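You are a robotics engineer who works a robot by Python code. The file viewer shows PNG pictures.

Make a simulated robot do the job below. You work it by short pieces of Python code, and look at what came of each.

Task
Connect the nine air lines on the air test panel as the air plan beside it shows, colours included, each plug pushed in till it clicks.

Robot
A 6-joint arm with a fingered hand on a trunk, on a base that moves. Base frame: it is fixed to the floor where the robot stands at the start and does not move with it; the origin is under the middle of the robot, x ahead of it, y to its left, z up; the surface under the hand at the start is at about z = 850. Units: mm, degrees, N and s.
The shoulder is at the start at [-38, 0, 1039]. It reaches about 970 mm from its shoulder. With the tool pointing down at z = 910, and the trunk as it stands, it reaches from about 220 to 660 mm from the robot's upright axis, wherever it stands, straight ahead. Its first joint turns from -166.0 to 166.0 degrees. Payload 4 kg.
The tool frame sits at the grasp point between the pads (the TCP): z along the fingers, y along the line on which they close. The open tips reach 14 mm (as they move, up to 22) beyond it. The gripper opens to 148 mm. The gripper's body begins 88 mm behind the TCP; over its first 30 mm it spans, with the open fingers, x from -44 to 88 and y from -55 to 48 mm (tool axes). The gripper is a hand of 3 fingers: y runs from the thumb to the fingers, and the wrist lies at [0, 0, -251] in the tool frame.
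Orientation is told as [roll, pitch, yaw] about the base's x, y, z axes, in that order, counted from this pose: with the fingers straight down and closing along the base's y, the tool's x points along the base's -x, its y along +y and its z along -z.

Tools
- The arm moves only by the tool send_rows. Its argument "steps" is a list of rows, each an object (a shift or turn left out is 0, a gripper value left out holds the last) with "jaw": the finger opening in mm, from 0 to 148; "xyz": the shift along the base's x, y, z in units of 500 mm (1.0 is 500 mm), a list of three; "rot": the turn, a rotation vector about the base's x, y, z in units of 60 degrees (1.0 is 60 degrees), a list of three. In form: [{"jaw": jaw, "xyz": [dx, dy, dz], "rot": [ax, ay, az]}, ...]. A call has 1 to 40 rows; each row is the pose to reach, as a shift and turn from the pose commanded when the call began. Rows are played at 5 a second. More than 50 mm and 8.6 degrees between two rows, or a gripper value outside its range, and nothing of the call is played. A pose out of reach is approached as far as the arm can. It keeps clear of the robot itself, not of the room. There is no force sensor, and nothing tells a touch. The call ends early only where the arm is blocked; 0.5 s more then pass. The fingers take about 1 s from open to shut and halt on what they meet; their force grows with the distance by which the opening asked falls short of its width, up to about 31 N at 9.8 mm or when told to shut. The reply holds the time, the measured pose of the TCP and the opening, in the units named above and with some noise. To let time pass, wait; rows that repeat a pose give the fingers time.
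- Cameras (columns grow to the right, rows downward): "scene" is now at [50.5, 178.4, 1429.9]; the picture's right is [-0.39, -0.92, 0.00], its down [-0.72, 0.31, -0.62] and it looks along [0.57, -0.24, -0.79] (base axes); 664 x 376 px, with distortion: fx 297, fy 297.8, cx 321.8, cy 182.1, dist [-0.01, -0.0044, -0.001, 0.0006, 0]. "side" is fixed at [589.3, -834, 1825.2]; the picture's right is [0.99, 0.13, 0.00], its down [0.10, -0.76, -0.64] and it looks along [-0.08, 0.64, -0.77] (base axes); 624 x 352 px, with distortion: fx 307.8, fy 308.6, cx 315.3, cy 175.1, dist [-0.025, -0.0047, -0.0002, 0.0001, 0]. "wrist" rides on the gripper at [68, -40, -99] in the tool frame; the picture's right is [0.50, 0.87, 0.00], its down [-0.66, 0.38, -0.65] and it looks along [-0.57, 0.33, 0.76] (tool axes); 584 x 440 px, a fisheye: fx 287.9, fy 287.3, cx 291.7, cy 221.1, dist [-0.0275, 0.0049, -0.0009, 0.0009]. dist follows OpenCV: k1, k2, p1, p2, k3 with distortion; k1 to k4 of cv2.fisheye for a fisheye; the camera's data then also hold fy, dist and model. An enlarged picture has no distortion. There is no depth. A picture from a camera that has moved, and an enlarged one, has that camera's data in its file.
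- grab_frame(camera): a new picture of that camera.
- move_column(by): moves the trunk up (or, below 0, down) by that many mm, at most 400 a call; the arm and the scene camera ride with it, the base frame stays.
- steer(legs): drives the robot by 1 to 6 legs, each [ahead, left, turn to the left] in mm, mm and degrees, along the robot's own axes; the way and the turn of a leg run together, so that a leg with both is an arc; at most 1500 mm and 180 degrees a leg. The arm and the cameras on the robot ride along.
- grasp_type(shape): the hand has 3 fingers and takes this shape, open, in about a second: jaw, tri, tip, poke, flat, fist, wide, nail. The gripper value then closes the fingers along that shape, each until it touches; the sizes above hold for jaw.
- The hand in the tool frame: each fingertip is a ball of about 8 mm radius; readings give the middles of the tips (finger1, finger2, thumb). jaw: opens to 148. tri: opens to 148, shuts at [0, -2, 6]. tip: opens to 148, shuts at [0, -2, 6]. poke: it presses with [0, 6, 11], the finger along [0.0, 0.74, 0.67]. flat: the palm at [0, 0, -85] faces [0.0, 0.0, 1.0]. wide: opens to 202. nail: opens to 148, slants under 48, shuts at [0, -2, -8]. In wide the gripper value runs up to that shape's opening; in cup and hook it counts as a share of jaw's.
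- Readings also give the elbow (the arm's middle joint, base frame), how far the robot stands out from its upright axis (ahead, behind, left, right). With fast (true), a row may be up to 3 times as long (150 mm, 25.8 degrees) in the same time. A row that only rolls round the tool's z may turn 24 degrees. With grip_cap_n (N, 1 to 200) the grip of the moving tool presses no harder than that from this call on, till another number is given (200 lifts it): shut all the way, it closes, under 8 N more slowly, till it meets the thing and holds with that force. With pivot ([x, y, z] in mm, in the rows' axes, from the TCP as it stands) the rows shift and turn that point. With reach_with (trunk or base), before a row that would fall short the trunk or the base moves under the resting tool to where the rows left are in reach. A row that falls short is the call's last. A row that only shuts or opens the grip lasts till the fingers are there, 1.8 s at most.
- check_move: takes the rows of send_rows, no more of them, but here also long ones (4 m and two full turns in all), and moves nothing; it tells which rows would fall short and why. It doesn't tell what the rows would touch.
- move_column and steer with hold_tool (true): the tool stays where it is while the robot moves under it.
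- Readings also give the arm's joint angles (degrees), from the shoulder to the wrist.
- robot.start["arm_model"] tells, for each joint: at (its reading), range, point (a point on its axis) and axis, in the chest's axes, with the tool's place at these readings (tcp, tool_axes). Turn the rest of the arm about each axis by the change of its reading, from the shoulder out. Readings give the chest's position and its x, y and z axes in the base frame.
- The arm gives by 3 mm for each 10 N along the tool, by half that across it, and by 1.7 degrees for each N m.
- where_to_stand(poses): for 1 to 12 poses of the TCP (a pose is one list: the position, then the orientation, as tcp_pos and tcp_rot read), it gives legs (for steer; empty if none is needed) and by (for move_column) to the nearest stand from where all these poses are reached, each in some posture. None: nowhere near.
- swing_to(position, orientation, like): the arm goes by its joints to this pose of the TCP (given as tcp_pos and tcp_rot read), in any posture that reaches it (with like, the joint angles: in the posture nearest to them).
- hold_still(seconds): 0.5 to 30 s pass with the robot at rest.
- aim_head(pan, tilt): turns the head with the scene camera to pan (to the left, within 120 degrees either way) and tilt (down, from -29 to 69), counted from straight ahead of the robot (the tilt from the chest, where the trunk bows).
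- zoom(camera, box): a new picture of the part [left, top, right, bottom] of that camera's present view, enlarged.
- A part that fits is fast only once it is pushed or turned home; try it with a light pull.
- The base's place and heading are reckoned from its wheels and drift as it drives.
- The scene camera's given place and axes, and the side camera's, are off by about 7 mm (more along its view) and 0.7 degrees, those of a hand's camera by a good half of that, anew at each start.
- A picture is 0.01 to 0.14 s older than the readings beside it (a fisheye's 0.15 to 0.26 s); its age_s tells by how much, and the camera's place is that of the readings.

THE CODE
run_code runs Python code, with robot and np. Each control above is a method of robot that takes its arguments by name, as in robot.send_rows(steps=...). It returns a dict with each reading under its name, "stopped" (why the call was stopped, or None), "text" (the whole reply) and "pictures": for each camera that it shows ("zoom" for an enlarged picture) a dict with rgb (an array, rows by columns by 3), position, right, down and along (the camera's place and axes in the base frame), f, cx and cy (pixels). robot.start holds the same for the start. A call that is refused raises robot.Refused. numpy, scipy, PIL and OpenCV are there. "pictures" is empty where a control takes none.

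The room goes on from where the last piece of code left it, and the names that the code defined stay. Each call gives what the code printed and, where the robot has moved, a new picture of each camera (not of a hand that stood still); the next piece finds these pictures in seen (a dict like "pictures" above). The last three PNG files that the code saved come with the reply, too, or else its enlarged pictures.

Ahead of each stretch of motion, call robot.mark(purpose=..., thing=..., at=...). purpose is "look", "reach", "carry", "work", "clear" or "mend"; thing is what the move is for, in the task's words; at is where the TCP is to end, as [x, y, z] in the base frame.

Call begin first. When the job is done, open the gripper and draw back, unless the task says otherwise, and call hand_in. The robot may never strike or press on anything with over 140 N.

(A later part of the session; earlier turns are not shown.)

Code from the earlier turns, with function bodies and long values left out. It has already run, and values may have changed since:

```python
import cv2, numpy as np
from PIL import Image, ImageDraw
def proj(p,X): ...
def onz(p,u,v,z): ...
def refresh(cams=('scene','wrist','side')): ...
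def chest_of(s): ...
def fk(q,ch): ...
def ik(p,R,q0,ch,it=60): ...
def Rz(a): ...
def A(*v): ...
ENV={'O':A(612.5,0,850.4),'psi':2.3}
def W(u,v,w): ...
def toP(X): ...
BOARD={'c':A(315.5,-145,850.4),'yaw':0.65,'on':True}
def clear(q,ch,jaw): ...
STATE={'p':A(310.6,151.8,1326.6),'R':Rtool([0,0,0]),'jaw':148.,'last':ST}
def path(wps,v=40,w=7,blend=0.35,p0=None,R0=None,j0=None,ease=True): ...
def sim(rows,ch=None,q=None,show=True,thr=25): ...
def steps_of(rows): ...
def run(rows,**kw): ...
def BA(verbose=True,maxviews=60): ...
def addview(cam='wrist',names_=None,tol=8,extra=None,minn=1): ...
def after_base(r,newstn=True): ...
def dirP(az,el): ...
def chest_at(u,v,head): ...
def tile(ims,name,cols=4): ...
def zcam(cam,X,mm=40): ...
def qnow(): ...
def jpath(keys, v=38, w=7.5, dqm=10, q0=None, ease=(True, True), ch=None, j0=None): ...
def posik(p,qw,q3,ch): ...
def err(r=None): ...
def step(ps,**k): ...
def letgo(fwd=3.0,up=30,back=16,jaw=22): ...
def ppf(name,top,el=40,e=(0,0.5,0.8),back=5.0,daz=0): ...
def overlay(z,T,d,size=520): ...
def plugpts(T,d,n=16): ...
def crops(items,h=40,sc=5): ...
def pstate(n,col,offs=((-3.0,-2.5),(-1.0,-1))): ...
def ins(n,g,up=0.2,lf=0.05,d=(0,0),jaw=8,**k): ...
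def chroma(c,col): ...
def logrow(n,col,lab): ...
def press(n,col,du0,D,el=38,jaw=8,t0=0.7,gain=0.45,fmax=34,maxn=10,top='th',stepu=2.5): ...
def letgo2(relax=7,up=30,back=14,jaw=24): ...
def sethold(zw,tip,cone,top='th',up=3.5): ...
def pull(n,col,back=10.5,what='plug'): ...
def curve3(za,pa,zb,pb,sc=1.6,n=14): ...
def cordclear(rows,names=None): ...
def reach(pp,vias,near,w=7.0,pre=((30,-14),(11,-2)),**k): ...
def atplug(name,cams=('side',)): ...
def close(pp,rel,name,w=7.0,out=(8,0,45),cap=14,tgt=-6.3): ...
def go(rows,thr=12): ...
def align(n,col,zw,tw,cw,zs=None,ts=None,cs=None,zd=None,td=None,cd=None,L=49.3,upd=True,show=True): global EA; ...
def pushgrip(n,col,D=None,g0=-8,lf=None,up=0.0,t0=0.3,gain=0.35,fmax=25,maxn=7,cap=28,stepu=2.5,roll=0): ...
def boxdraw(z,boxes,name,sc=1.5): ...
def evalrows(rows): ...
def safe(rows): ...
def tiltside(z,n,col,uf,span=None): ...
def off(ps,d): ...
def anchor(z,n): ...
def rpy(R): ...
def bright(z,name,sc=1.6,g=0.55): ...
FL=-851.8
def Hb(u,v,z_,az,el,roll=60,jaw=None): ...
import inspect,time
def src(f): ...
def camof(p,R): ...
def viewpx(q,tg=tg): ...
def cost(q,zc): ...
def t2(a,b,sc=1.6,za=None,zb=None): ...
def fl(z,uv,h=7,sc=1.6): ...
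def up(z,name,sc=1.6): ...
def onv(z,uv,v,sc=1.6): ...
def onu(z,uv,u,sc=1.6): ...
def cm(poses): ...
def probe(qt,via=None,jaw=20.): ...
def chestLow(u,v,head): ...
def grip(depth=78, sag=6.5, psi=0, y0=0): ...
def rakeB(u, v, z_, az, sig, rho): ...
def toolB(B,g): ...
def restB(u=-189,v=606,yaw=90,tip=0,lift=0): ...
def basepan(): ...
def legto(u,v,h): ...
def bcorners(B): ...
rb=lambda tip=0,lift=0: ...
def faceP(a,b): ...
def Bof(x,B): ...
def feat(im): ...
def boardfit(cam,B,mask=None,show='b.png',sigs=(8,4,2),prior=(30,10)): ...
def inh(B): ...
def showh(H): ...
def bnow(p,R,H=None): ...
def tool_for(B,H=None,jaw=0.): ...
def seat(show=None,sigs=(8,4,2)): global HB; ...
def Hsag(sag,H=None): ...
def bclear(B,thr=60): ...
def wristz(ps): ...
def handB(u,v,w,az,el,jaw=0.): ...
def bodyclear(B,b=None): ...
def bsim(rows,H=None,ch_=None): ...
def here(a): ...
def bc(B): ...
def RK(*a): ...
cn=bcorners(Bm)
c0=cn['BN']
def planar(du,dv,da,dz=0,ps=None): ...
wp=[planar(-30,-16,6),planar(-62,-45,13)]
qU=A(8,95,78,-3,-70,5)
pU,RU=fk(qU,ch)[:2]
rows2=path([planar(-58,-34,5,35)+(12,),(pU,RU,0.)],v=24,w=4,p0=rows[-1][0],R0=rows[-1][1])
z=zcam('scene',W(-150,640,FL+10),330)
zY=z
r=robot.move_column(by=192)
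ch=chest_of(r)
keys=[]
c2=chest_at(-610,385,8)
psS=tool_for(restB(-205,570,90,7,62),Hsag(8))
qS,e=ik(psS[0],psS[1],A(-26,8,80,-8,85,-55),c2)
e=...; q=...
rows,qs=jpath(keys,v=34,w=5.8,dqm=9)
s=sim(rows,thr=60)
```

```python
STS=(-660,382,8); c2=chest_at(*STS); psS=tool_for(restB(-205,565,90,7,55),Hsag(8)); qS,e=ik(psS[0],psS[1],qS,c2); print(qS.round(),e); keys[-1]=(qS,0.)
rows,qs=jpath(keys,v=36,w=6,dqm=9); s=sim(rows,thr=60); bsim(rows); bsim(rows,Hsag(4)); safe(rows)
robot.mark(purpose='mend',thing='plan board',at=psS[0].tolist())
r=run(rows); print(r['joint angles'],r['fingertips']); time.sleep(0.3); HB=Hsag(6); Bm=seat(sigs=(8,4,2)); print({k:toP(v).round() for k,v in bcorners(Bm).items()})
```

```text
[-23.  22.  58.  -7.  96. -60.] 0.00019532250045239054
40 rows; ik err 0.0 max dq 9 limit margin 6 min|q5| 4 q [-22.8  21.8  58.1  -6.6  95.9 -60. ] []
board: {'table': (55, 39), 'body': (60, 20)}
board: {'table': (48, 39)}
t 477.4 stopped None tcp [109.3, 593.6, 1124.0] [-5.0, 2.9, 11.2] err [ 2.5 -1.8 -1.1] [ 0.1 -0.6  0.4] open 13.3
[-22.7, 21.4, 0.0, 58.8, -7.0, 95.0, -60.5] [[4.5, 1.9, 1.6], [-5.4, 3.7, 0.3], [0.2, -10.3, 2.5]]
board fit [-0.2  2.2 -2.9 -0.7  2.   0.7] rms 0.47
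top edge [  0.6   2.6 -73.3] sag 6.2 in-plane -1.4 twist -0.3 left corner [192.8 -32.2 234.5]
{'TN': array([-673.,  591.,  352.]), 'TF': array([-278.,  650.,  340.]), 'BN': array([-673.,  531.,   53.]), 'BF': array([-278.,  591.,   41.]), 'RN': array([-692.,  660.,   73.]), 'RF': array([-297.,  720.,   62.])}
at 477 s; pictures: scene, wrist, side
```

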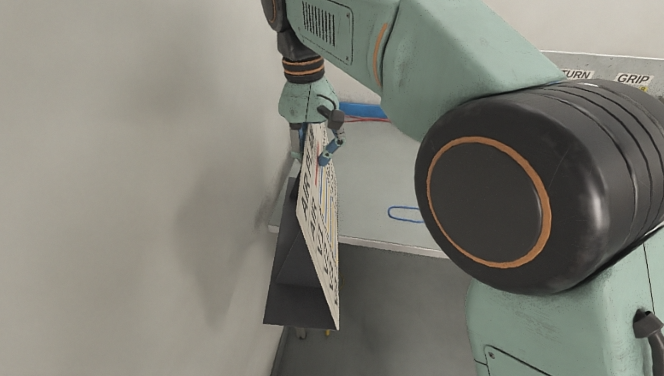

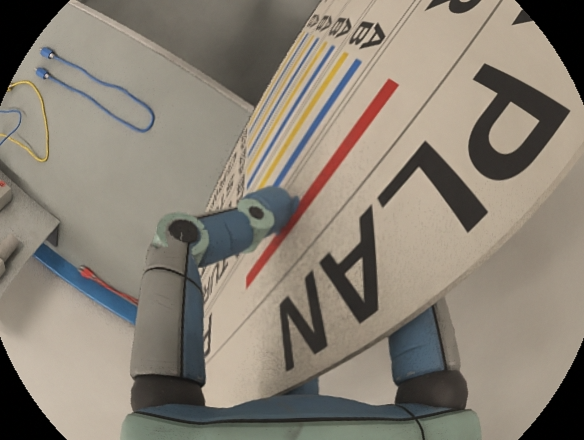

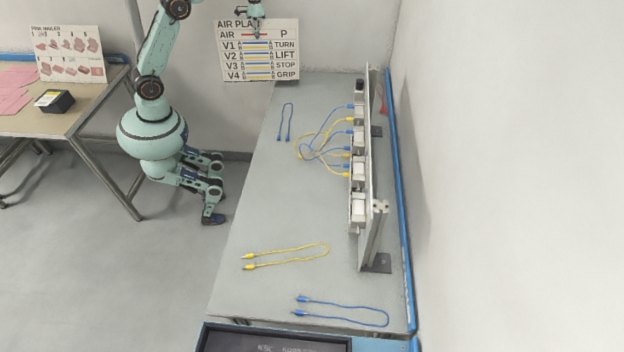

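```python
lg=legto(*STS); print(lg)
r=robot.steer(legs=[lg]); after_base(r); print(basepan()); refresh(); Bm=seat(sigs=(4,2)); print({k:toP(v).round() for k,v in bcorners(Bm).items()})
o=addview('scene',tol=14); BA(); print(basepan())
z=zcam('scene',W(-420,757,0),60); print(toP(onz(z,*proj(z,W(-420,757,0))[0],851.8))); crops([(z,proj(z,W(-420,757,0))[0])],h=150,sc=2)
```

```text
[249.02797429898757, 23.91187933645343, -7.3748852557276106]
{'t': 479.7, 'stopped': None, 'tcp_pos': [379.3, 628.2, 1126.7], 'tcp_rot': [-5.0, 3.4, 4.1], 'robot x, y, heading': [-59.6, 360.9, 11.5], 'chest position': [-126.0, 347.1, 1043.0], 'chest axes': [[0.9635, 0.1952, -0.1832], [-0.1985, 0.9801, -0.0001], [0.1795, 0.0365, 0.9831]], 'trunk travel left (down, up)': [-188.0, 129.0], 'stands out': [556.0, 311.0, 342.0, 260.0]}
[-658.8  388.1    8.3]
board fit [ 0.1 -0.1  0.1  0.8 -0.1  0.1] rms 0.50
top edge [  0.7   1.4 -73.5] sag 5.4 in-plane -1.6 twist -0.4 left corner [192.  -29.7 235.3]
{'TN': array([-401.,  633.,  354.]), 'TF': array([ -2., 643., 340.]), 'BN': array([-410.,  578.,   55.]), 'BF': array([-11., 588.,  41.]), 'RN': array([-413.,  708.,   77.]), 'RF': array([-14., 718.,  63.])}
scene rings []
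cost 45.5 n 202 worst [('TL', 2, 2.8), ('Y4a', 2, 1.8), ('Y1b', 10, 1.5)] wrist [-1.83 -5.09 -8.9  -0.03  0.1   0.04] sta [619.97  10.47   3.23] oz 851.8 rows 73.0 213.3 last e [ 0. -0. -0.  0. -0.  0.]
[-658.8  388.1    8.3]
[-420.  757.    0.]
at 480 s; pictures: scene, wrist, side, cr.png
```

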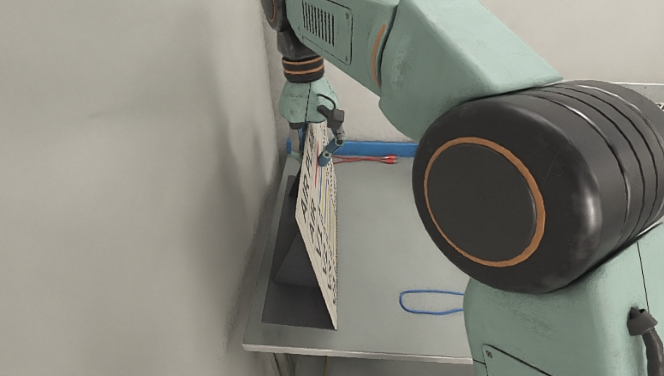

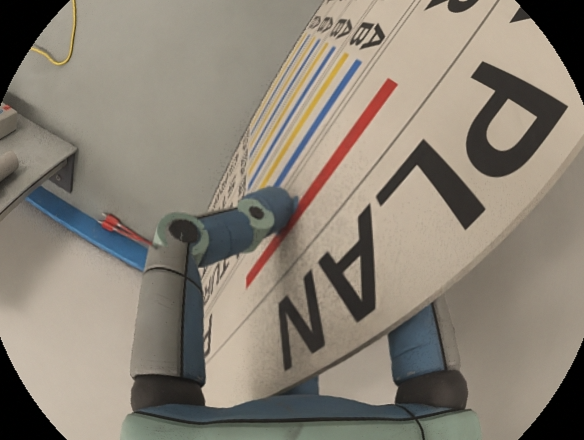

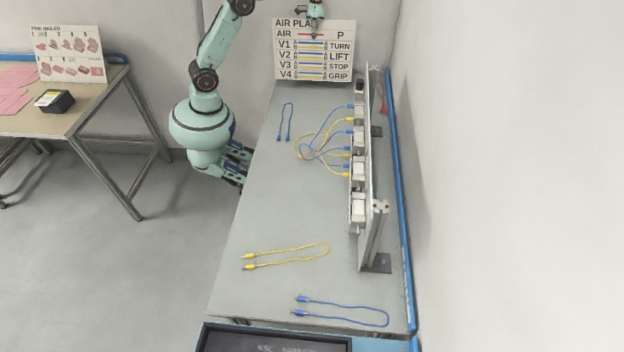

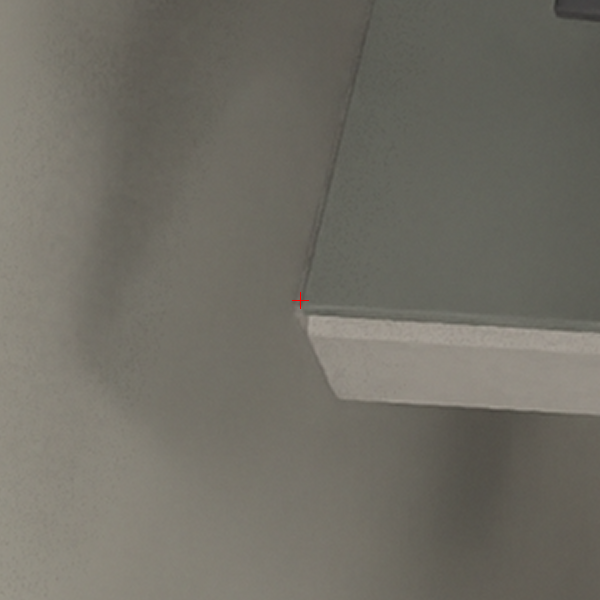

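```python
ch=chest_of(STATE['last']); rb=lambda tip=0,lift=0:restB(-195,603,90,tip,lift)
pd=tool_for(rb(10,-0.5)); top=rb()[0]+rb()[1]@A(106,0,286); Re=toolB(rb(),grip(70,19))[1]; pe=top+Re@A(0,3,66)
rows=path([tool_for(rb(10,16))+(16,),pd+(7,)],v=16,w=3,blend=0.3); bsim(rows); sim(rows,thr=30); safe(rows)
robot.mark(purpose='mend',thing='plan board',at=pd[0].tolist())
r=run(rows); print(r['fingertips'])
mid=toolB(rb(6),grip(75,10))
rows=path([(mid[0],mid[1],22),(pe,Re,80)],v=11,blend=0.4,ease=False); sim(rows,thr=30); safe(rows); print([ (toP(p).round().tolist(),round(j)) for p,R,j in rows])
r=run(rows,grip_cap_n=15); refresh()
```

```text
board: {'table': (0, 5), 'wallL': (63, 3), 'legFL': (46, 5)}
6 rows; ik err 0.0 max dq 2 limit margin 21 min|q5| 87 q [-23.8  23.1  63.9  -7.3  87.  -57.1] []
t 481.2 stopped None tcp [388.7, 649.1, 1078.8] [-4.5, 1.5, 2.8] err [1.3 1.2 0.3] [ 0.1 -0.   0.1] open 13.2
[[4.5, 1.9, 1.6], [-5.4, 3.7, 0.3], [0.2, -10.3, 2.5]]
6 rows; ik err 0.0 max dq 2 limit margin 29 min|q5| 85 q [-28.1  27.2  58.4  -5.8  85.6 -53.6] [(30, 'drum-wallL', 5)]
[([-195.0, 659.0, 223.0], 16), ([-195.0, 669.0, 221.0], 30), ([-195.0, 680.0, 221.0], 42), ([-195.0, 690.0, 220.0], 55), ([-195.0, 700.0, 220.0], 67), ([-195.0, 711.0, 220.0], 80)]
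t 483.5 stopped None tcp [385.2, 709.2, 1069.8] [-1.2, 0.0, 3.2] err [-0.1 -0.  -2. ] [-0.2 -0.  -0. ] open 79.7
at 484 s; pictures: scene, wrist, side
```

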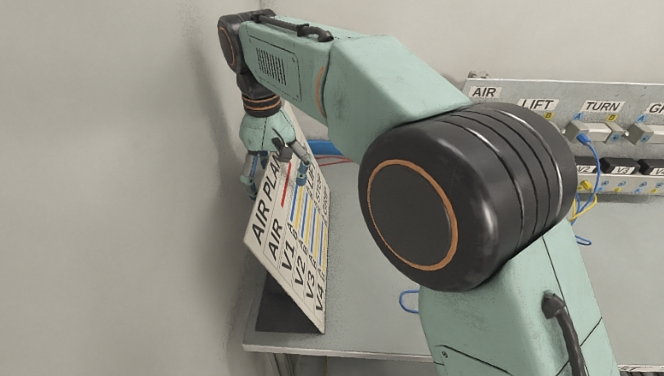

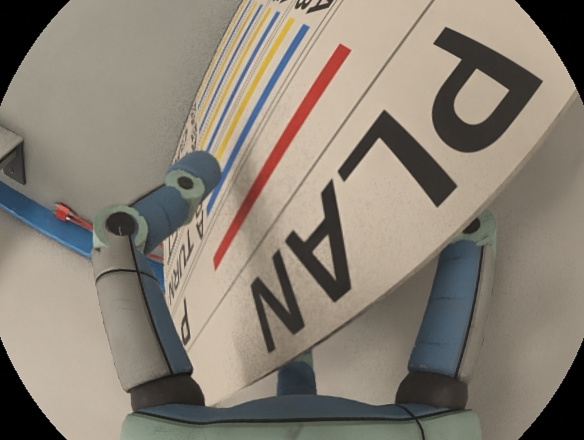

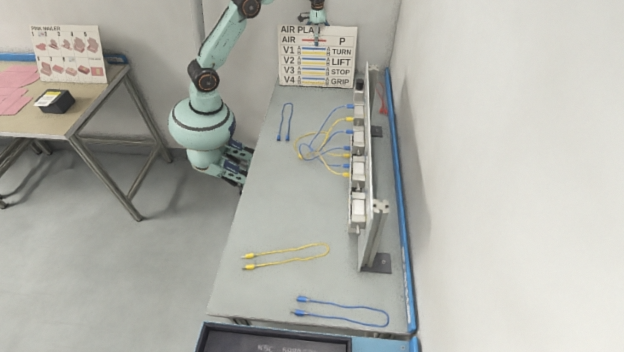

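```python
BOARD.update(c=W(-195,603,0),yaw=ENV['psi']+90,on=True); BOARDP=(A(-195,603,0),90)
pu=pe-Re[:,2]*97; qu,e=ik(pu,Re,qnow(),ch); print(qu.round(),e)
qB=A(-14,8,72,-4,90,-50)
rows=path([(pu,Re,80)],v=26,ease=False); r2,qs=jpath([(qB,50)],q0=qu,ease=(False,True),j0=80); rows+=r2; sim(rows,thr=30); safe(rows); print(toP(rows[-1][0]))
robot.mark(purpose='clear',thing='plan board',at=rows[-1][0].tolist())
run(rows)
STK=(-592,386,15); cK=chestLow(*STK)
def vert(u,v,z_,az=90,jaw=34): return handB(u,v,FL+z_,az,90,jaw)
for z_ in(110,40,14):
    ps=vert(-327,605,z_); q,e=ik(ps[0],ps[1],A(-24,110,50,0,15,-50),cK); print(z_,q.round(),round(e,1),sorted([(round(d),k) for k,d in clear(q,cK,34).items()])[:3], (Rz(-ENV['psi'])@ps[1][:,1]).round(1))
```

```text
[-29.  33.  31.  -6. 107. -55.] 0.0026140354186466315
10 rows; ik err 0.0 max dq 10 limit margin 8 min|q5| 90 q [-14.   8.  72.  -4.  90. -50.] [(17, 'tip-board', 0), (21, 'finger-board', 1), (28, 'drum-wallL', 3)]
[-226.1  547.2  314.9]
t 486.0 stopped None tcp [365.0, 545.9, 1164.8] [-1.0, -1.0, -14.8] err [ 1.6  1.8 -1.9] [ 0.2 -0.3 -0. ] open 48.7
110 [ -18.   93.   79. -144.    7.   86.] 0.0 [(-2, ('upper', 'table')), (41, ('drum', 'legFL')), (46, ('hand', 'stretch'))] [0. 1. 0.]
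40 [-18. 106.  60. -82.   4.  23.] 0.0 [(26, ('tip', 'floor')), (40, ('upper', 'table')), (42, ('finger', 'floor'))] [0. 1. 0.]
14 [-17. 111.  51. -43.   6. -15.] 0.0 [(0, ('tip', 'floor')), (16, ('finger', 'floor')), (48, ('hand', 'legFL'))] [0. 1. 0.]
at 486 s; pictures: scene, wrist, side
```

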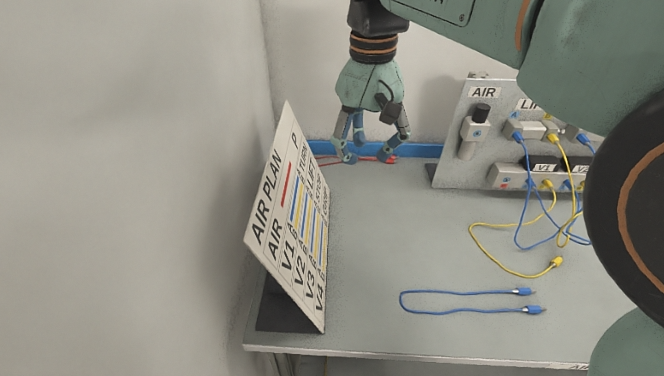

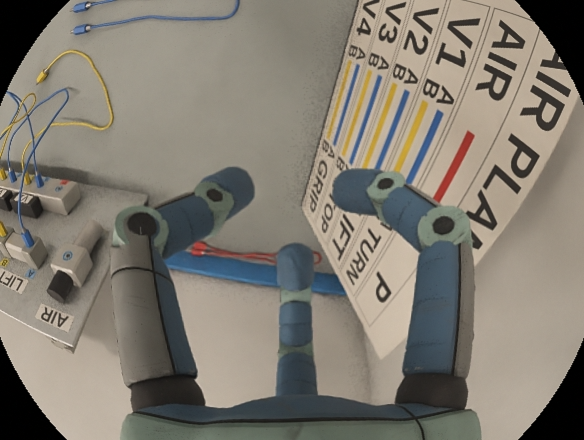

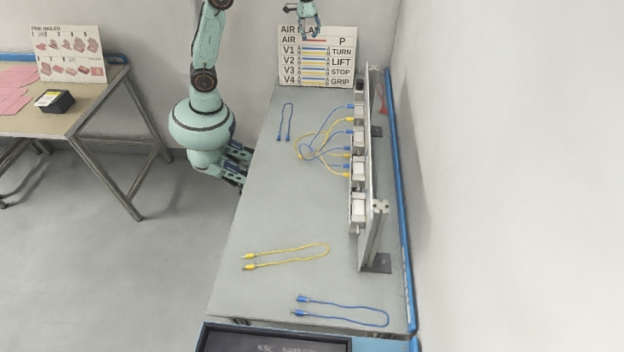

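```python
for st in[(-625,386,20),(-640,386,20),(-640,380,30),(-650,380,30)]:
    cK=chestLow(*st); print(st)
    for z_ in(70,40,13):
        ps=vert(-327,605,z_); q,e=ik(ps[0],ps[1],A(-14,110,45,0,15,-50),cK); print('  ',z_,q.round(),round(e,1),sorted([(round(d),k) for k,d in clear(q,cK,34).items() if k[1]!='floor'])[:3])
```

```text
(-625, 386, 20)
   70 [-12. 100.  64. -53.   4.  -6.] 0.0 [(38, ('upper', 'table')), (46, ('hand', 'stretch')), (48, ('hand', 'legFL'))]
   40 [-12. 106.  54. -26.   6. -33.] 0.0 [(48, ('drum', 'legFL')), (48, ('hand', 'legFL')), (49, ('hand', 'stretch'))]
   13 [-12. 113.  43. -15.  11. -44.] 0.0 [(45, ('drum', 'legFL')), (48, ('hand', 'legFL')), (55, ('hand', 'stretch'))]
(-640, 386, 20)
   70 [-11. 100.  61. -31.   5. -29.] 0.0 [(46, ('hand', 'stretch')), (47, ('upper', 'table')), (48, ('hand', 'legFL'))]
   40 [-11. 107.  51. -18.   9. -42.] 0.0 [(46, ('drum', 'legFL')), (48, ('hand', 'legFL')), (49, ('hand', 'stretch'))]
   13 [-11. 114.  38. -11.  14. -49.] 0.0 [(44, ('drum', 'legFL')), (48, ('hand', 'legFL')), (55, ('drum', 'stretch'))]
(-640, 380, 30)
   70 [ -4. 100.  60. -11.   5. -45.] 0.0 [(45, ('drum', 'legFL')), (46, ('hand', 'stretch')), (48, ('hand', 'legFL'))]
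   40 [ -4. 107.  50.  -6.   9. -50.] 0.0 [(44, ('drum', 'legFL')), (48, ('hand', 'legFL')), (49, ('hand', 'stretch'))]
   13 [ -4. 114.  37.  -4.  15. -52.] 0.0 [(43, ('drum', 'legFL')), (48, ('hand', 'legFL')), (54, ('drum', 'stretch'))]
(-650, 380, 30)
   70 [ -4. 101.  58.  -7.   7. -50.] 0.0 [(44, ('drum', 'legFL')), (46, ('hand', 'stretch')), (48, ('hand', 'legFL'))]
   40 [ -4. 107.  47.  -4.  11. -52.] 0.0 [(43, ('drum', 'legFL')), (48, ('hand', 'legFL')), (49, ('hand', 'stretch'))]
   13 [ -3. 116.  33.  -3.  17. -54.] 0.0 [(43, ('drum', 'legFL')), (48, ('hand', 'legFL')), (54, ('drum', 'stretch'))]
at 486 s; pictures: none, as the robot has not moved
```

```python
robot.mark(purpose='mend',thing='fallen yellow air line',at=W(-327,605,FL+13).tolist())
lg=legto(-860,325,20); r=robot.steer(legs=[lg]); after_base(r); print(basepan()); ch=chest_of(r)
rows,qs=jpath([(A(2,12,116,-4,48,-52),42),(A(4,58,104,-4,10,-52),38),(A(5,103,52,-4,12,-52),34)],v=44,w=8); s=sim(rows,thr=70); print([toP(fk(q,ch)[0]).round().tolist() for q in qs[::3]]); print(robot.check_move(steps=steps_of(rows[:40]))['text'][:200])
```

```text
{'t': 488.1, 'stopped': None, 'tcp_pos': [127.5, 553.7, 1165.2], 'tcp_rot': [-1.2, -0.7, -3.2], 'robot x, y, heading': [-250.5, 289.5, 23.0], 'chest position': [-313.6, 261.3, 1041.9], 'chest axes': [[0.9047, 0.3845, -0.1834], [-0.3911, 0.9203, 0.0], [0.1688, 0.0717, 0.983]], 'trunk travel left (down, up)': [-188.0, 129.0], 'stands out': [524.0, 311.0, 342.0, 260.0]}
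[-853.4  327.6   19.8]
24 rows; ik err 0.0 max dq 10 limit margin 15 min|q5| 10 q [  5. 103.  52.  -4.  12. -52.] [(-25, 'finger-table', 10), (-24, 'hand-table', 11), (-10, 'drum-table', 14), (-3, 'tip-table', 9), (9, 'fore-table', 15)]
[[-460.0, 562.0, 293.0], [-471.0, 502.0, 177.0], [-507.0, 436.0, 69.0], [-448.0, 435.0, -32.0], [-431.0, 438.0, -161.0], [-463.0, 425.0, -287.0], [-503.0, 408.0, -410.0], [-474.0, 409.0, -535.0]]
every row is in reach
fingertips at the last pose, as now bent (base frame): [[136.0, 426.0, 269.0], [189.0, 409.0, 272.0], [149.0, 370.0, 271.0]]
at 488 s; pictures: scene, wrist, side
```

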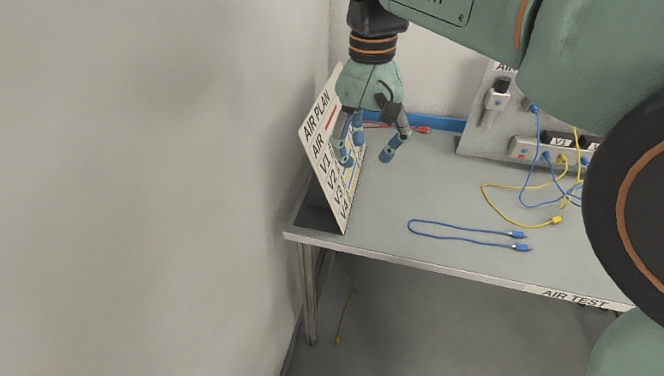

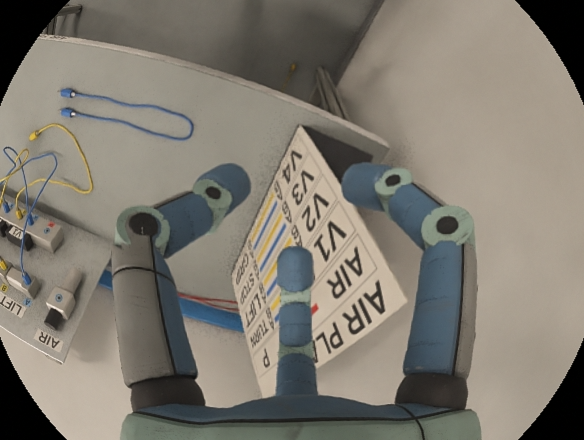

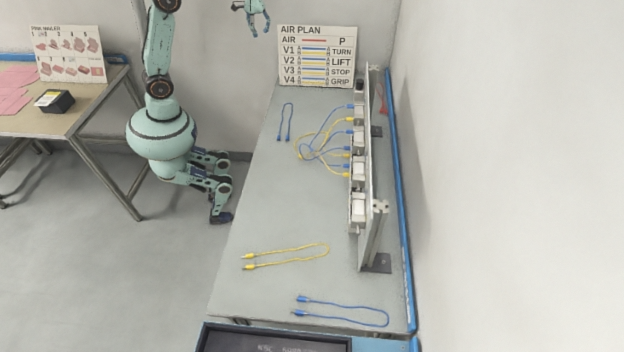

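```python
def kq(u,v,w,q4,q5,q6,q3=(0,20,100)):
    q,e=posik(W(u,v,w),A(q4,q5,q6),A(*q3),ch); return np.r_[q,q4,q5,q6]
K_=[kq(-520,470,130,-4,58,-52),kq(-535,440,-60,-4,24,-52),kq(-550,425,-250,-4,9,-52,(0,50,115)),kq(-535,420,-430,-4,9,-52,(0,80,90)),A(5,103,52,-4,12,-52)]; print(np.round(K_))
rows,qs=jpath([(k,j) for k,j in zip(K_,(44,40,38,36,34))],v=46,w=8); s=sim(rows,thr=70); print([toP(fk(q,ch)[0]).round().tolist() for q in qs[::3]]); print(robot.check_move(steps=steps_of(rows[:40]))['text'][:200])
refresh(); zY=zcam('scene',W(-150,640,FL+10),300); bright(zY,'a.png')
```

```text
[[ -5.   0. 114.  -4.  58. -52.]
 [ -1.  18. 128.  -4.  24. -52.]
 [  1.  49. 119.  -4.   9. -52.]
 [  2.  77.  93.  -4.   9. -52.]
 [  5. 103.  52.  -4.  12. -52.]]
23 rows; ik err 0.0 max dq 10 limit margin 15 min|q5| 9 q [  5. 103.  52.  -4.  12. -52.] [(30, 'fore-table', 18), (52, 'finger-table', 8), (58, 'drum-table', 14), (63, 'hand-table', 11), (69, 'tip-table', 7)]
[[-469.0, 556.0, 301.0], [-509.0, 493.0, 190.0], [-522.0, 458.0, 63.0], [-535.0, 439.0, -70.0], [-538.0, 431.0, -204.0], [-557.0, 418.0, -336.0], [-524.0, 420.0, -466.0], [-455.0, 417.0, -566.0]]
every row is in reach
fingertips at the last pose, as now bent (base frame): [[136.0, 426.0, 269.0], [189.0, 409.0, 272.0], [149.0, 370.0, 271.0]]
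at 488 s; pictures: scene, wrist, side, a.png
```

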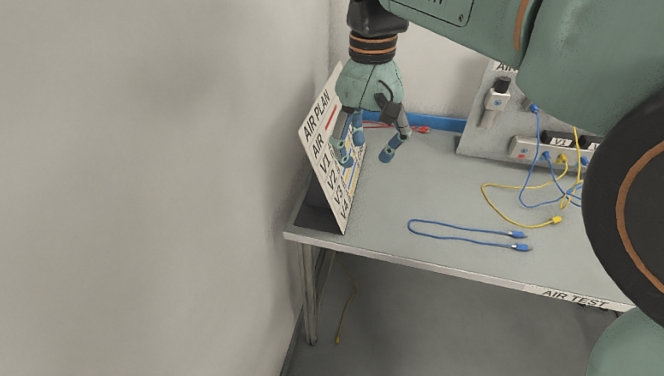

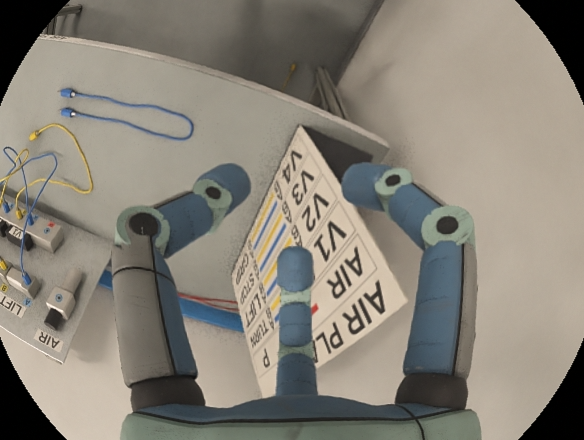

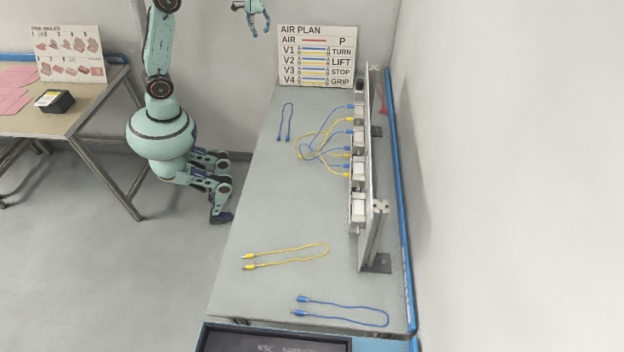

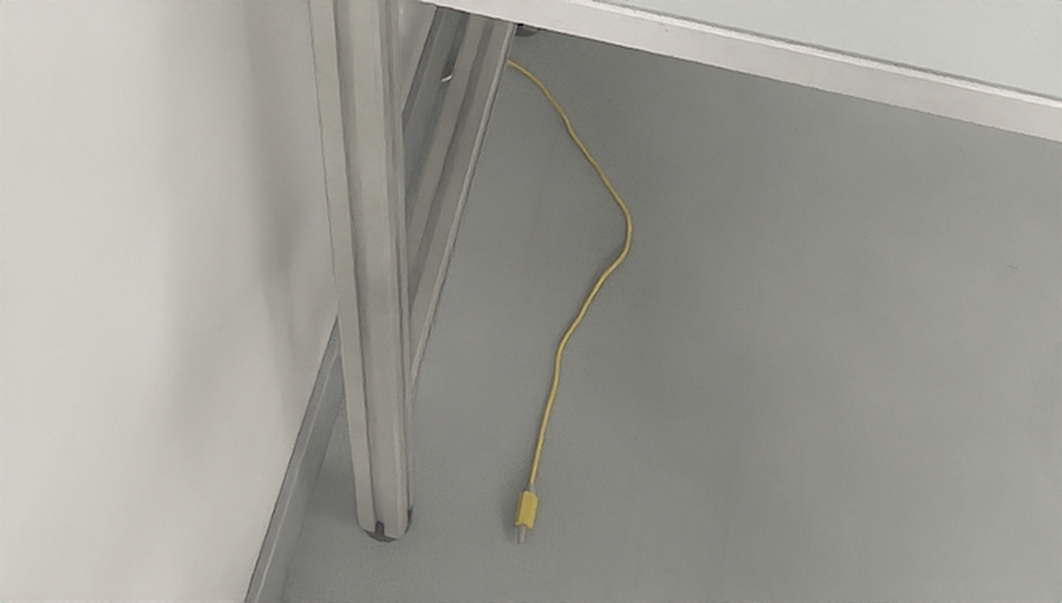

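```python
print(fl(zY,(526,509),7),fl(zY,(521,540),7),fl(zY,(532,484),7)); safe(rows); run(rows)
r=robot.move_column(by=-190); after_base(r,newstn=False); print(r['joint angles'],'out of reach' in r['text']); ch=chest_of(r); print(sorted([(round(d),k) for k,d in clear(qnow(),ch,34).items()])[:3])
STK=(-645,382,26); cK=chestLow(*STK); q=qnow(); print(toP(fk(q,cK)[0])-A(0,0,FL),sorted([(round(d),k) for k,d in clear(q,cK,34).items()])[:4])
```

```text
[-329.  606.    7.] [-354.  605.    7.] [-308.  605.    7.]
t 493.1 stopped None tcp [157.0, 400.0, 278.3] [0.0, -3.0, -16.0] err [-0.6 -1.4  1.6] [ 0.1  0.  -0. ] open 34.9
{'t': 495.9, 'stopped': None, 'tcp_pos': [156.7, 402.8, 88.6], 'tcp_rot': [0.1, -3.1, -16.1], 'robot x, y, heading': [-250.8, 289.3, 23.0], 'chest position': [-288.4, 270.3, 857.8], 'chest axes': [[0.8929, 0.3796, -0.2422], [-0.3912, 0.9203, 0.0], [0.2229, 0.0947, 0.9702]], 'trunk travel left (down, up)': [0.0, 317.0], 'stands out': [486.0, 307.0, 342.0, 260.0]}
[5.0, 98.2, 0.0, 58.8, -3.4, 6.6, -52.3] True
[(73, ('tip', 'floor')), (89, ('finger', 'floor')), (132, ('upper', 'table'))]
[-242.6  518.4   88.1] [(31, ('upper', 'table')), (73, ('tip', 'floor')), (89, ('finger', 'floor')), (100, ('fore', 'table'))]
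at 496 s; pictures: scene, wrist, side
```

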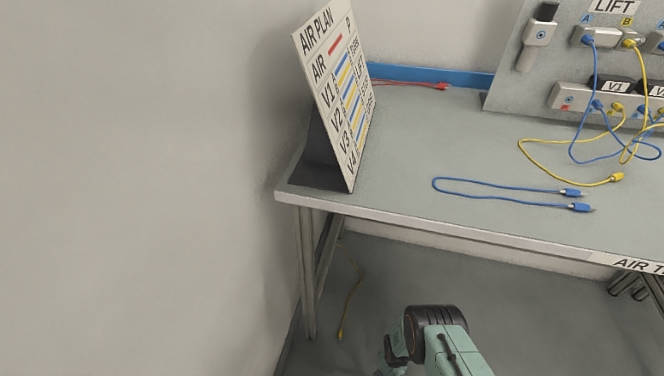

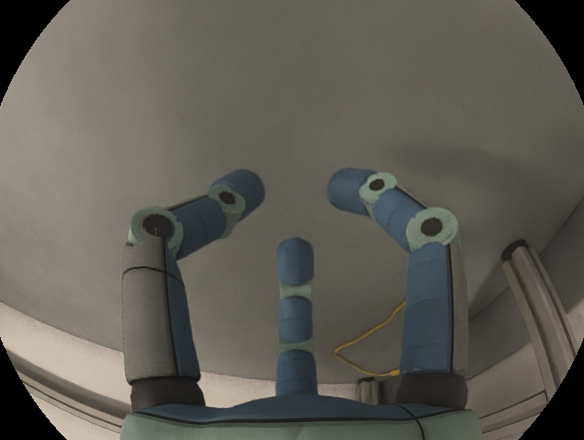

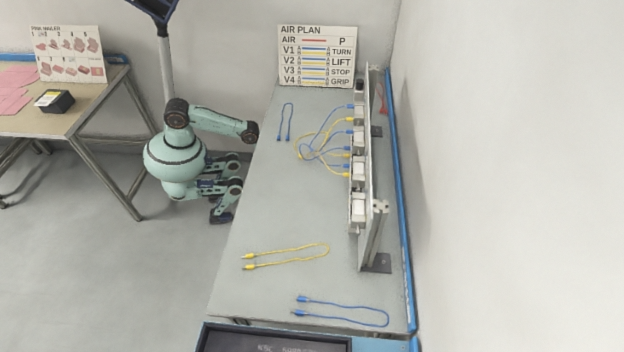

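```python
lg=legto(-652,382,26); r=robot.steer(legs=[lg]); after_base(r); print(basepan()); ch=chest_of(r)
ps=vert(-329,606,62); qh,e=ik(ps[0],ps[1],A(-7,102,55,-8,9,-50),ch); print(qh.round(),e)
rows,qs=jpath([(qh,34)],v=26); sim(rows,thr=50); safe(rows); run(rows); time.sleep(0.3); refresh()
zw=zcam('wrist',W(-329,606,FL+7),45); bright(zw,'a.png',1.4)
```

```text
{'t': 497.8, 'stopped': None, 'tcp_pos': [349.9, 511.5, 89.1], 'tcp_rot': [0.2, -3.0, -10.3], 'robot x, y, heading': [-43.6, 359.0, 28.7], 'chest position': [-80.5, 336.2, 858.5], 'chest axes': [[0.8497, 0.4684, -0.2422], [-0.4828, 0.8757, 0.0], [0.2121, 0.117, 0.9702]], 'trunk travel left (down, up)': [0.0, 317.0], 'stands out': [486.0, 307.0, 342.0, 260.0]}
[-642.9  385.3   25.5]
[ -7. 102.  57. -14.   7. -43.] 0.036731239949134374
6 rows; ik err 0.0 max dq 2 limit margin 16 min|q5| 7 q [ -7.3 102.5  56.7 -14.3   7.1 -43.1] [(33, 'upper-table', 0), (44, 'drum-legFL', 5), (45, 'hand-stretch', 5), (46, 'hand-legFL', 5), (48, 'tip-floor', 5)]
t 499.3 stopped None tcp [259.6, 595.7, 63.8] [-0.1, -0.1, 3.4] err [ 2.2 -1.3  1.8] [-0.1 -0.1  0.2] open 34.9
at 499 s; pictures: scene, wrist, side, a.png
```

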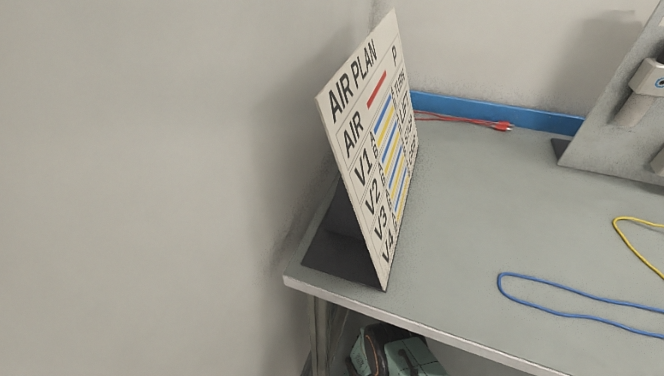

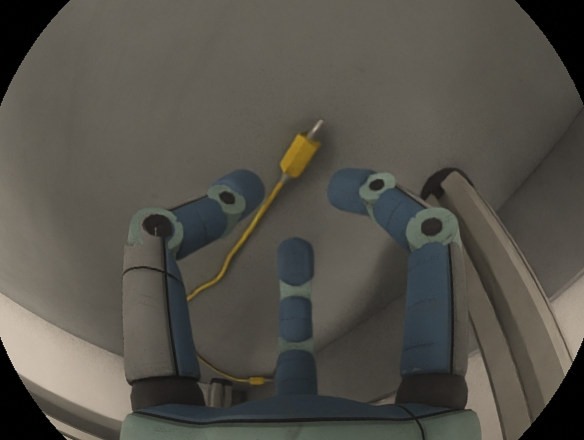

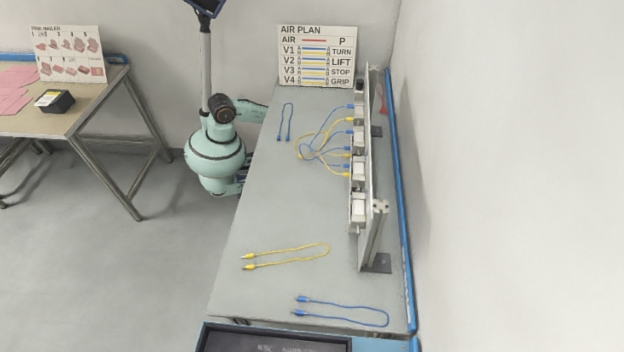

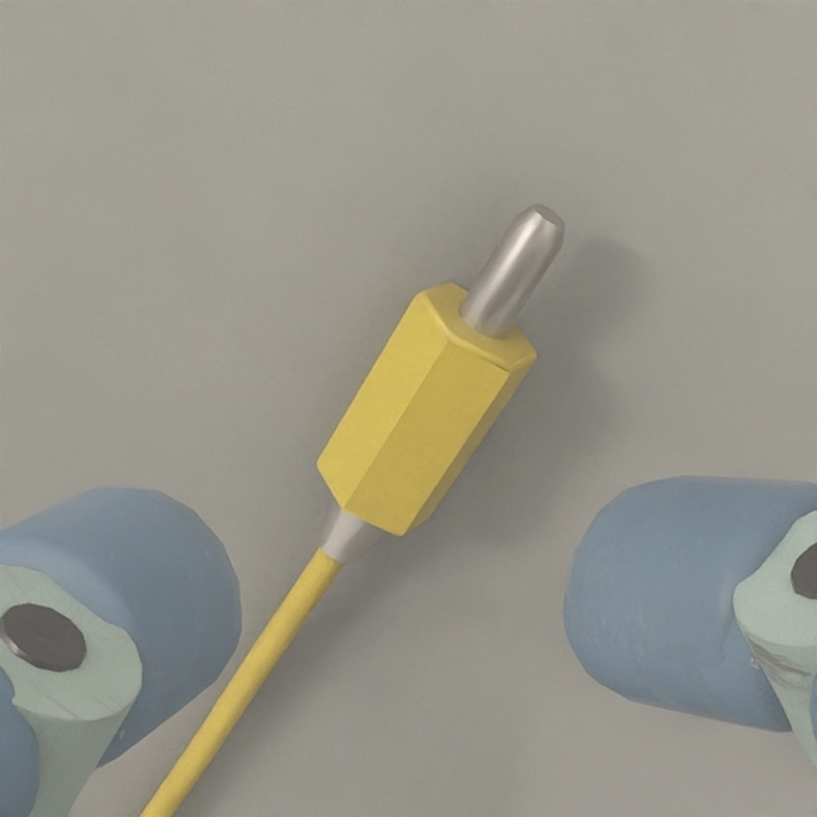

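```python
tp=onz(zw,(546+.5)/1.4-.5,(213+.5)/1.4-.5,7); cp_=onz(zw,(328+.5)/1.4-.5,(557+.5)/1.4-.5,7); d=(tp-cp_); print(np.linalg.norm(d)); d/=np.linalg.norm(d); hc=tp-d*27.5; azp=np.degrees(np.arctan2(d[1],d[0]))-ENV['psi']; print(toP(hc)-A(0,0,FL),azp)
eF=err(); print(eF)
def flp(z_,jaw):
    p,R,_=vert(0,0,0,az=azp-90 if azp>0 else azp+270); return (A(hc[0],hc[1],z_)+R[:,1]*4.2-eF*A(.6,.6,1),R,jaw)
rows=path([flp(34,42),flp(14.6,40)+(7,)],v=14); sim(rows,thr=30); safe(rows)
robot.mark(purpose='mend',thing='fallen yellow air line',at=rows[-1][0].tolist())
r=run(rows); print(r['joint angles']); time.sleep(0.3); refresh(('wrist',)); zw=zcam('wrist',hc,40); bright(zw,'a.png',1.4)
```

```text
50.058470412169285
[-332.7  605.2    7. ] -179.09893224868748
[ 2.2 -1.3  1.8]
6 rows; ik err 0.0 max dq 5 limit margin 3 min|q5| 8 q [ -7.7 115.2  35.4  -6.9  15.6 -51.2] [(-1, 'tip-floor', 5), (15, 'finger-floor', 5)]
t 501.0 stopped None tcp [254.0, 600.9, 15.2] [-0.2, 0.2, 4.0] err [ 1.9 -0.1  2.4] [-0.2  0.2 -0.1] open 41.7
[-7.9, 114.5, 0.0, 36.3, -7.7, 15.6, -50.1]
at 501 s; pictures: scene, wrist, side, a.png
```

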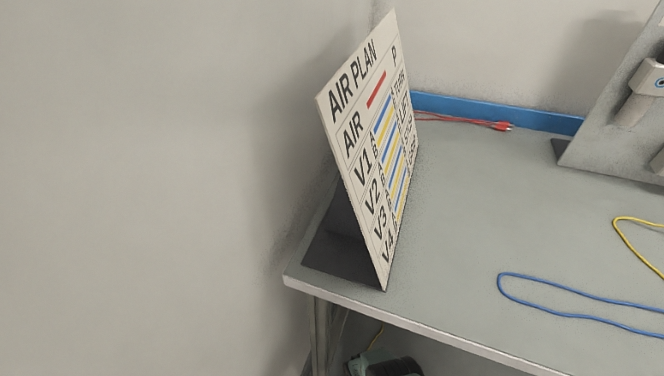

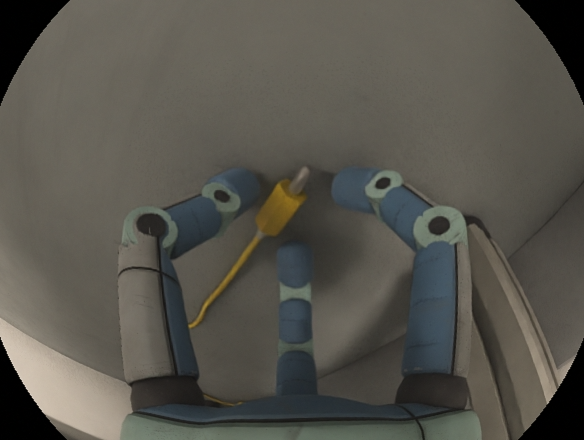

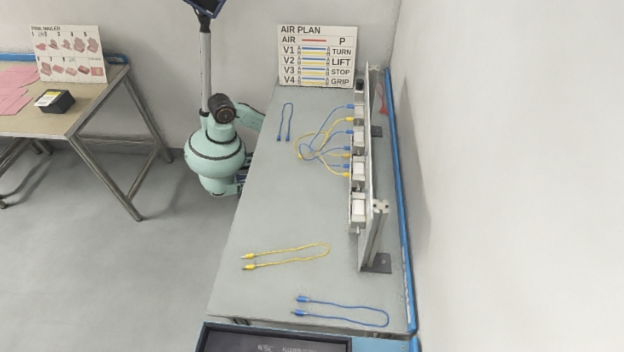

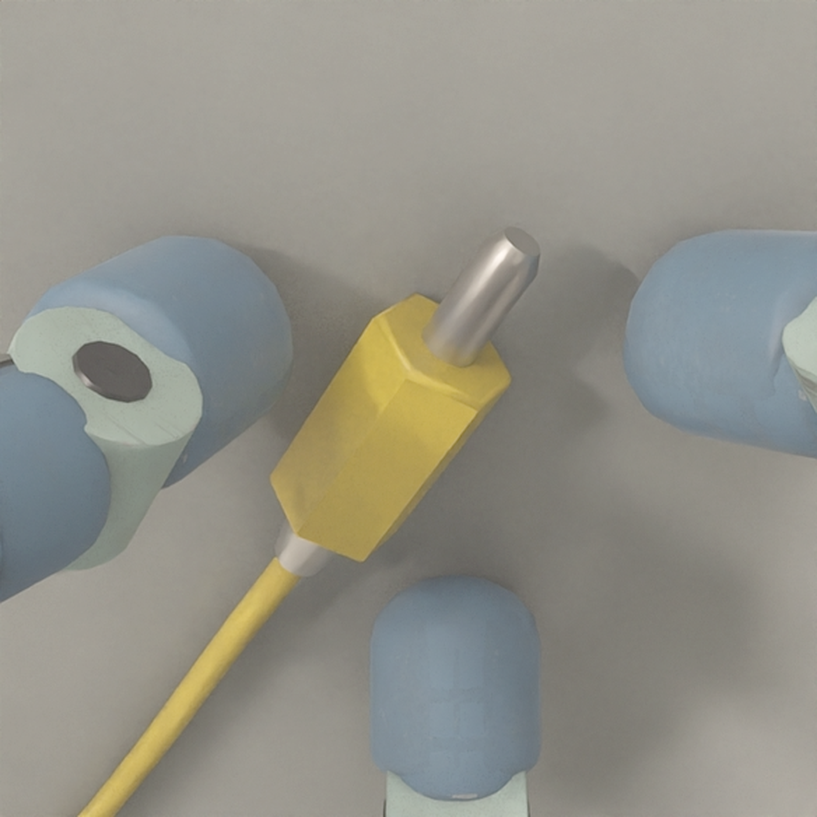

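```python
r=run([flp(14.3,j) for j in(30,22,16,12)],grip_cap_n=8); print(r['fingertips'])
rows=[flp(14.3,10)]; rows+=path([flp(58,10)],v=11,p0=rows[0][0],R0=rows[0][1],j0=10); safe(rows)
r=run(rows,grip_cap_n=14); print(r['fingertips'],r['joint angles']); time.sleep(0.3); refresh(('wrist',)); zw=zcam('wrist',STATE['p']-A(0,0,6),40); bright(zw,'a.png',1.4)
```

```text
t 502.7 stopped None tcp [254.5, 601.3, 14.7] [-0.2, -0.2, 4.0] err [2.4 0.3 2.2] [-0.2 -0.2 -0.1] open 23.3
[[15.7, 9.5, 3.7], [-12.1, 8.2, 4.3], [-0.7, -15.8, 4.7]]
t 504.4 stopped None tcp [252.7, 601.9, 57.4] [-0.1, -0.1, 4.0] err [0.6 0.9 1.2] [-0.1 -0.1 -0.1] open 20.1
[[11.3, 7.4, 3.3], [-10.1, 6.8, 2.7], [-0.6, -14.5, 4.6]] [-8.0, 103.4, 0.0, 55.5, -15.7, 7.5, -41.9]
at 504 s; pictures: scene, wrist, side, a.png
```

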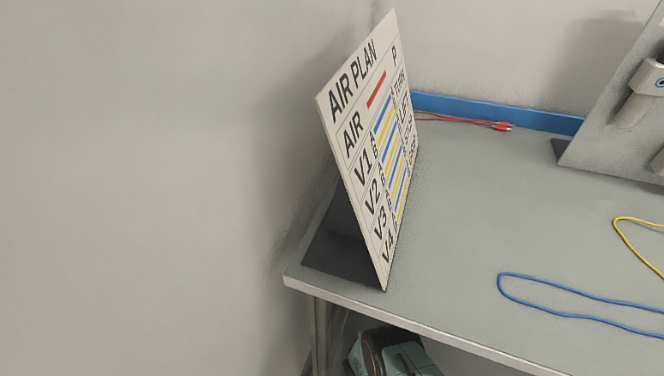

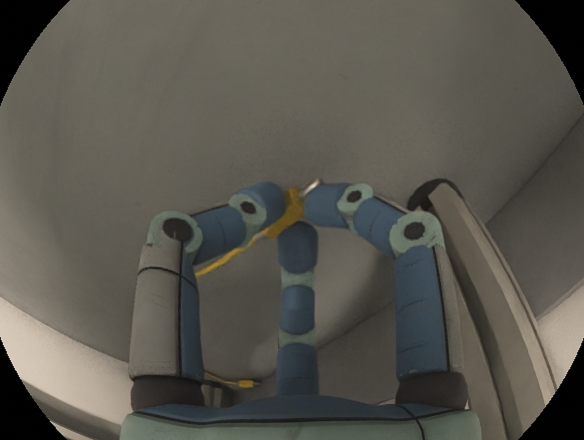

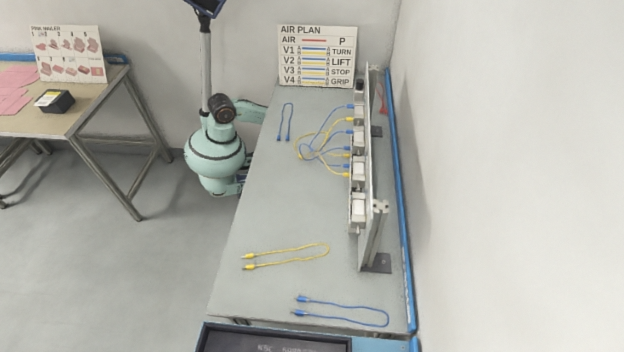

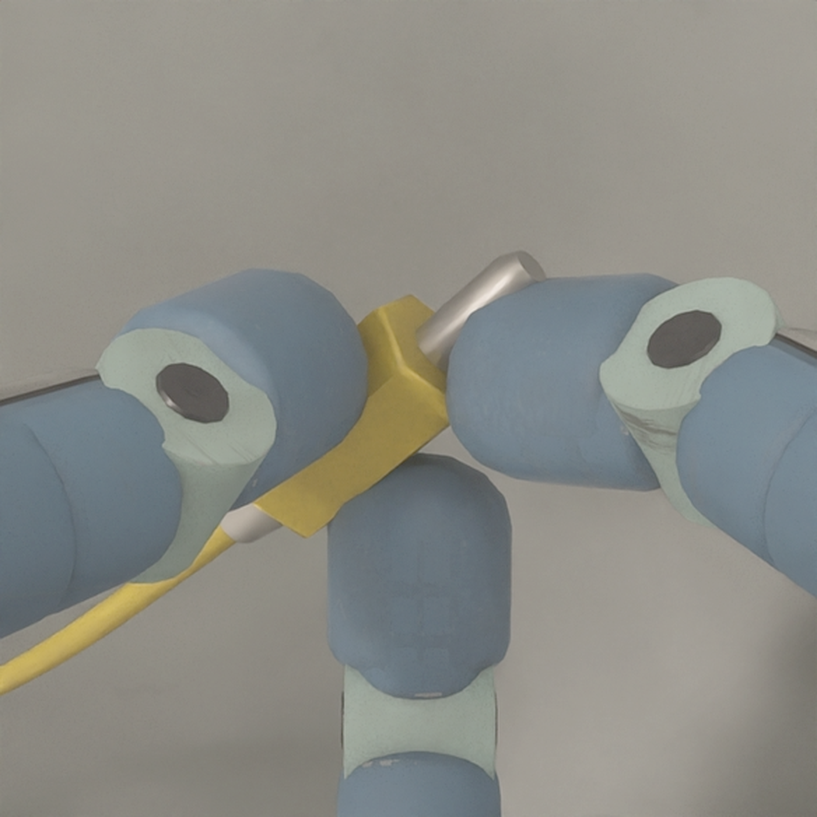

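```python
robot.mark(purpose='mend',thing='fallen yellow air line',at=(STATE['p']-dirP(25.5,0)*250+A(0,0,190)).tolist())
r=robot.steer(legs=[[-250,0,0]]); after_base(r); print(basepan(),r['fingertips'])
r=robot.move_column(by=190); after_base(r,newstn=False); print(r['joint angles'],r['fingertips']); ch=chest_of(r); refresh()
zY=zcam('scene',W(-300,600,FL+60),330); bright(zY,'a.png')
```

```text
{'t': 506.4, 'stopped': None, 'tcp_pos': [30.8, 480.3, 56.0], 'tcp_rot': [-0.1, 0.0, 4.0], 'robot x, y, heading': [-262.7, 235.2, 28.7], 'chest position': [-300.6, 217.0, 856.3], 'chest axes': [[0.8513, 0.4654, -0.2421], [-0.4797, 0.8774, 0.0], [0.2124, 0.1161, 0.9703]], 'trunk travel left (down, up)': [0.0, 317.0], 'stands out': [437.0, 307.0, 342.0, 260.0]}
[-868.6  274.    25.5] [[11.3, 7.4, 3.3], [-10.0, 6.9, 4.3], [-0.6, -14.5, 4.6]]
{'t': 509.2, 'stopped': None, 'tcp_pos': [30.2, 479.4, 244.8], 'tcp_rot': [-0.1, 0.0, 4.0], 'robot x, y, heading': [-267.8, 235.2, 28.5], 'chest position': [-325.1, 203.8, 1044.2], 'chest axes': [[0.8627, 0.4716, -0.1824], [-0.4797, 0.8774, 0.0], [0.16, 0.0875, 0.9832]], 'trunk travel left (down, up)': [-190.0, 127.0], 'stands out': [438.0, 311.0, 342.0, 260.0]}
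[-8.1, 108.2, 0.0, 48.9, -7.2, 12.7, -50.3] [[11.3, 7.4, 3.3], [-10.0, 6.9, 4.3], [-0.8, -12.8, 4.0]]
at 509 s; pictures: scene, wrist, side, a.png
```

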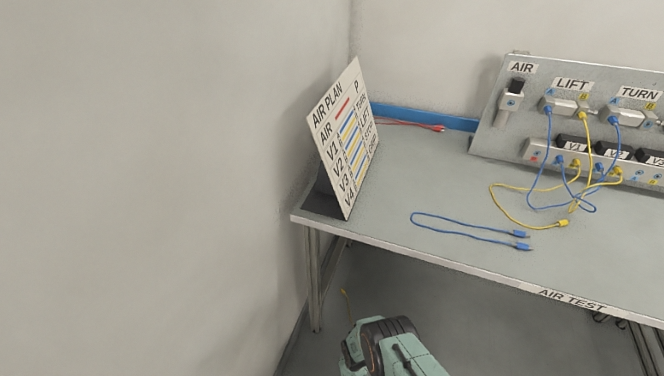

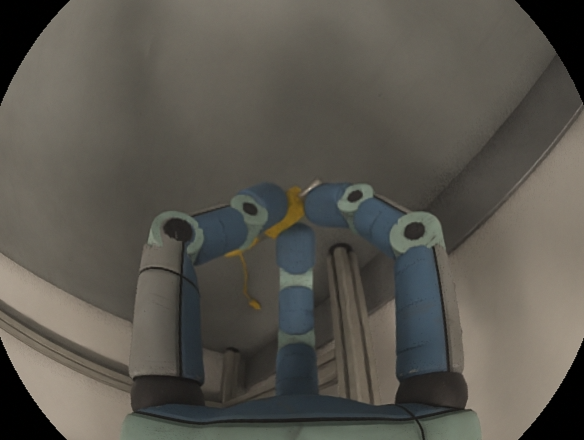

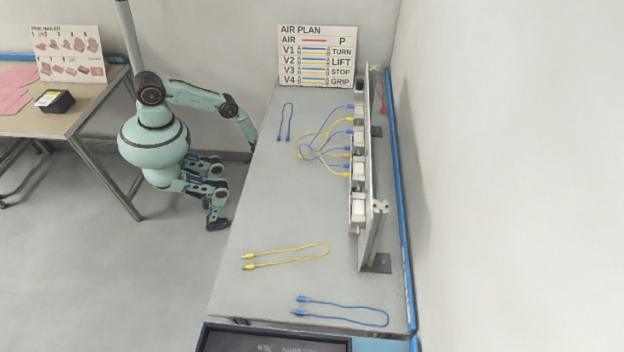

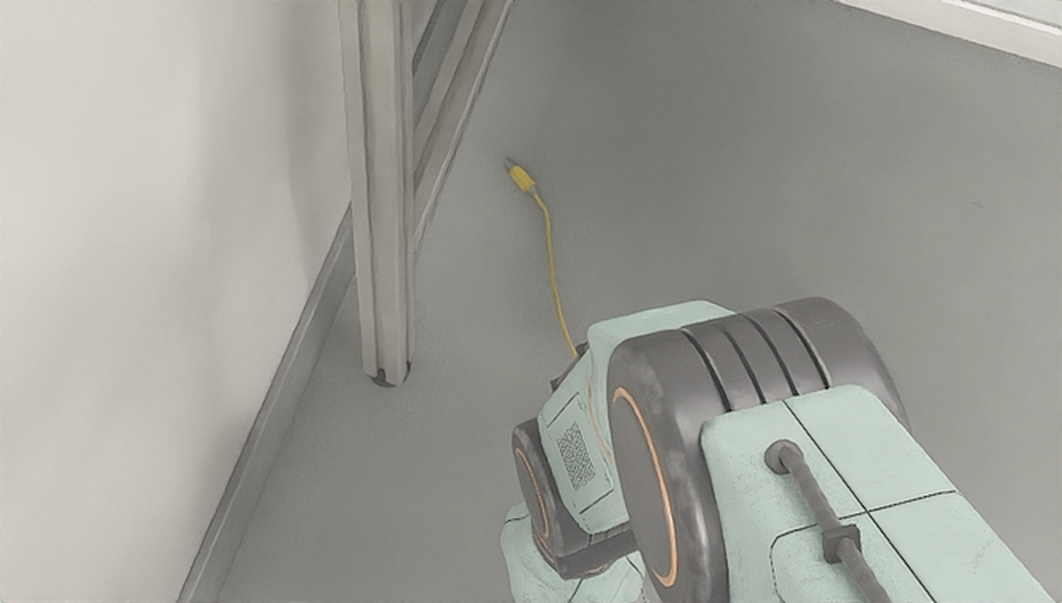

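```python
zw2=zcam('wrist',STATE['p']-A(0,0,6),40); a=[Image.fromarray((255*(z['rgb']/255.)**0.55).astype(np.uint8)) for z in(zw,zw2)]; tile(a,'a.png',2)
```

```text
at 510 s; pictures: a.png
```

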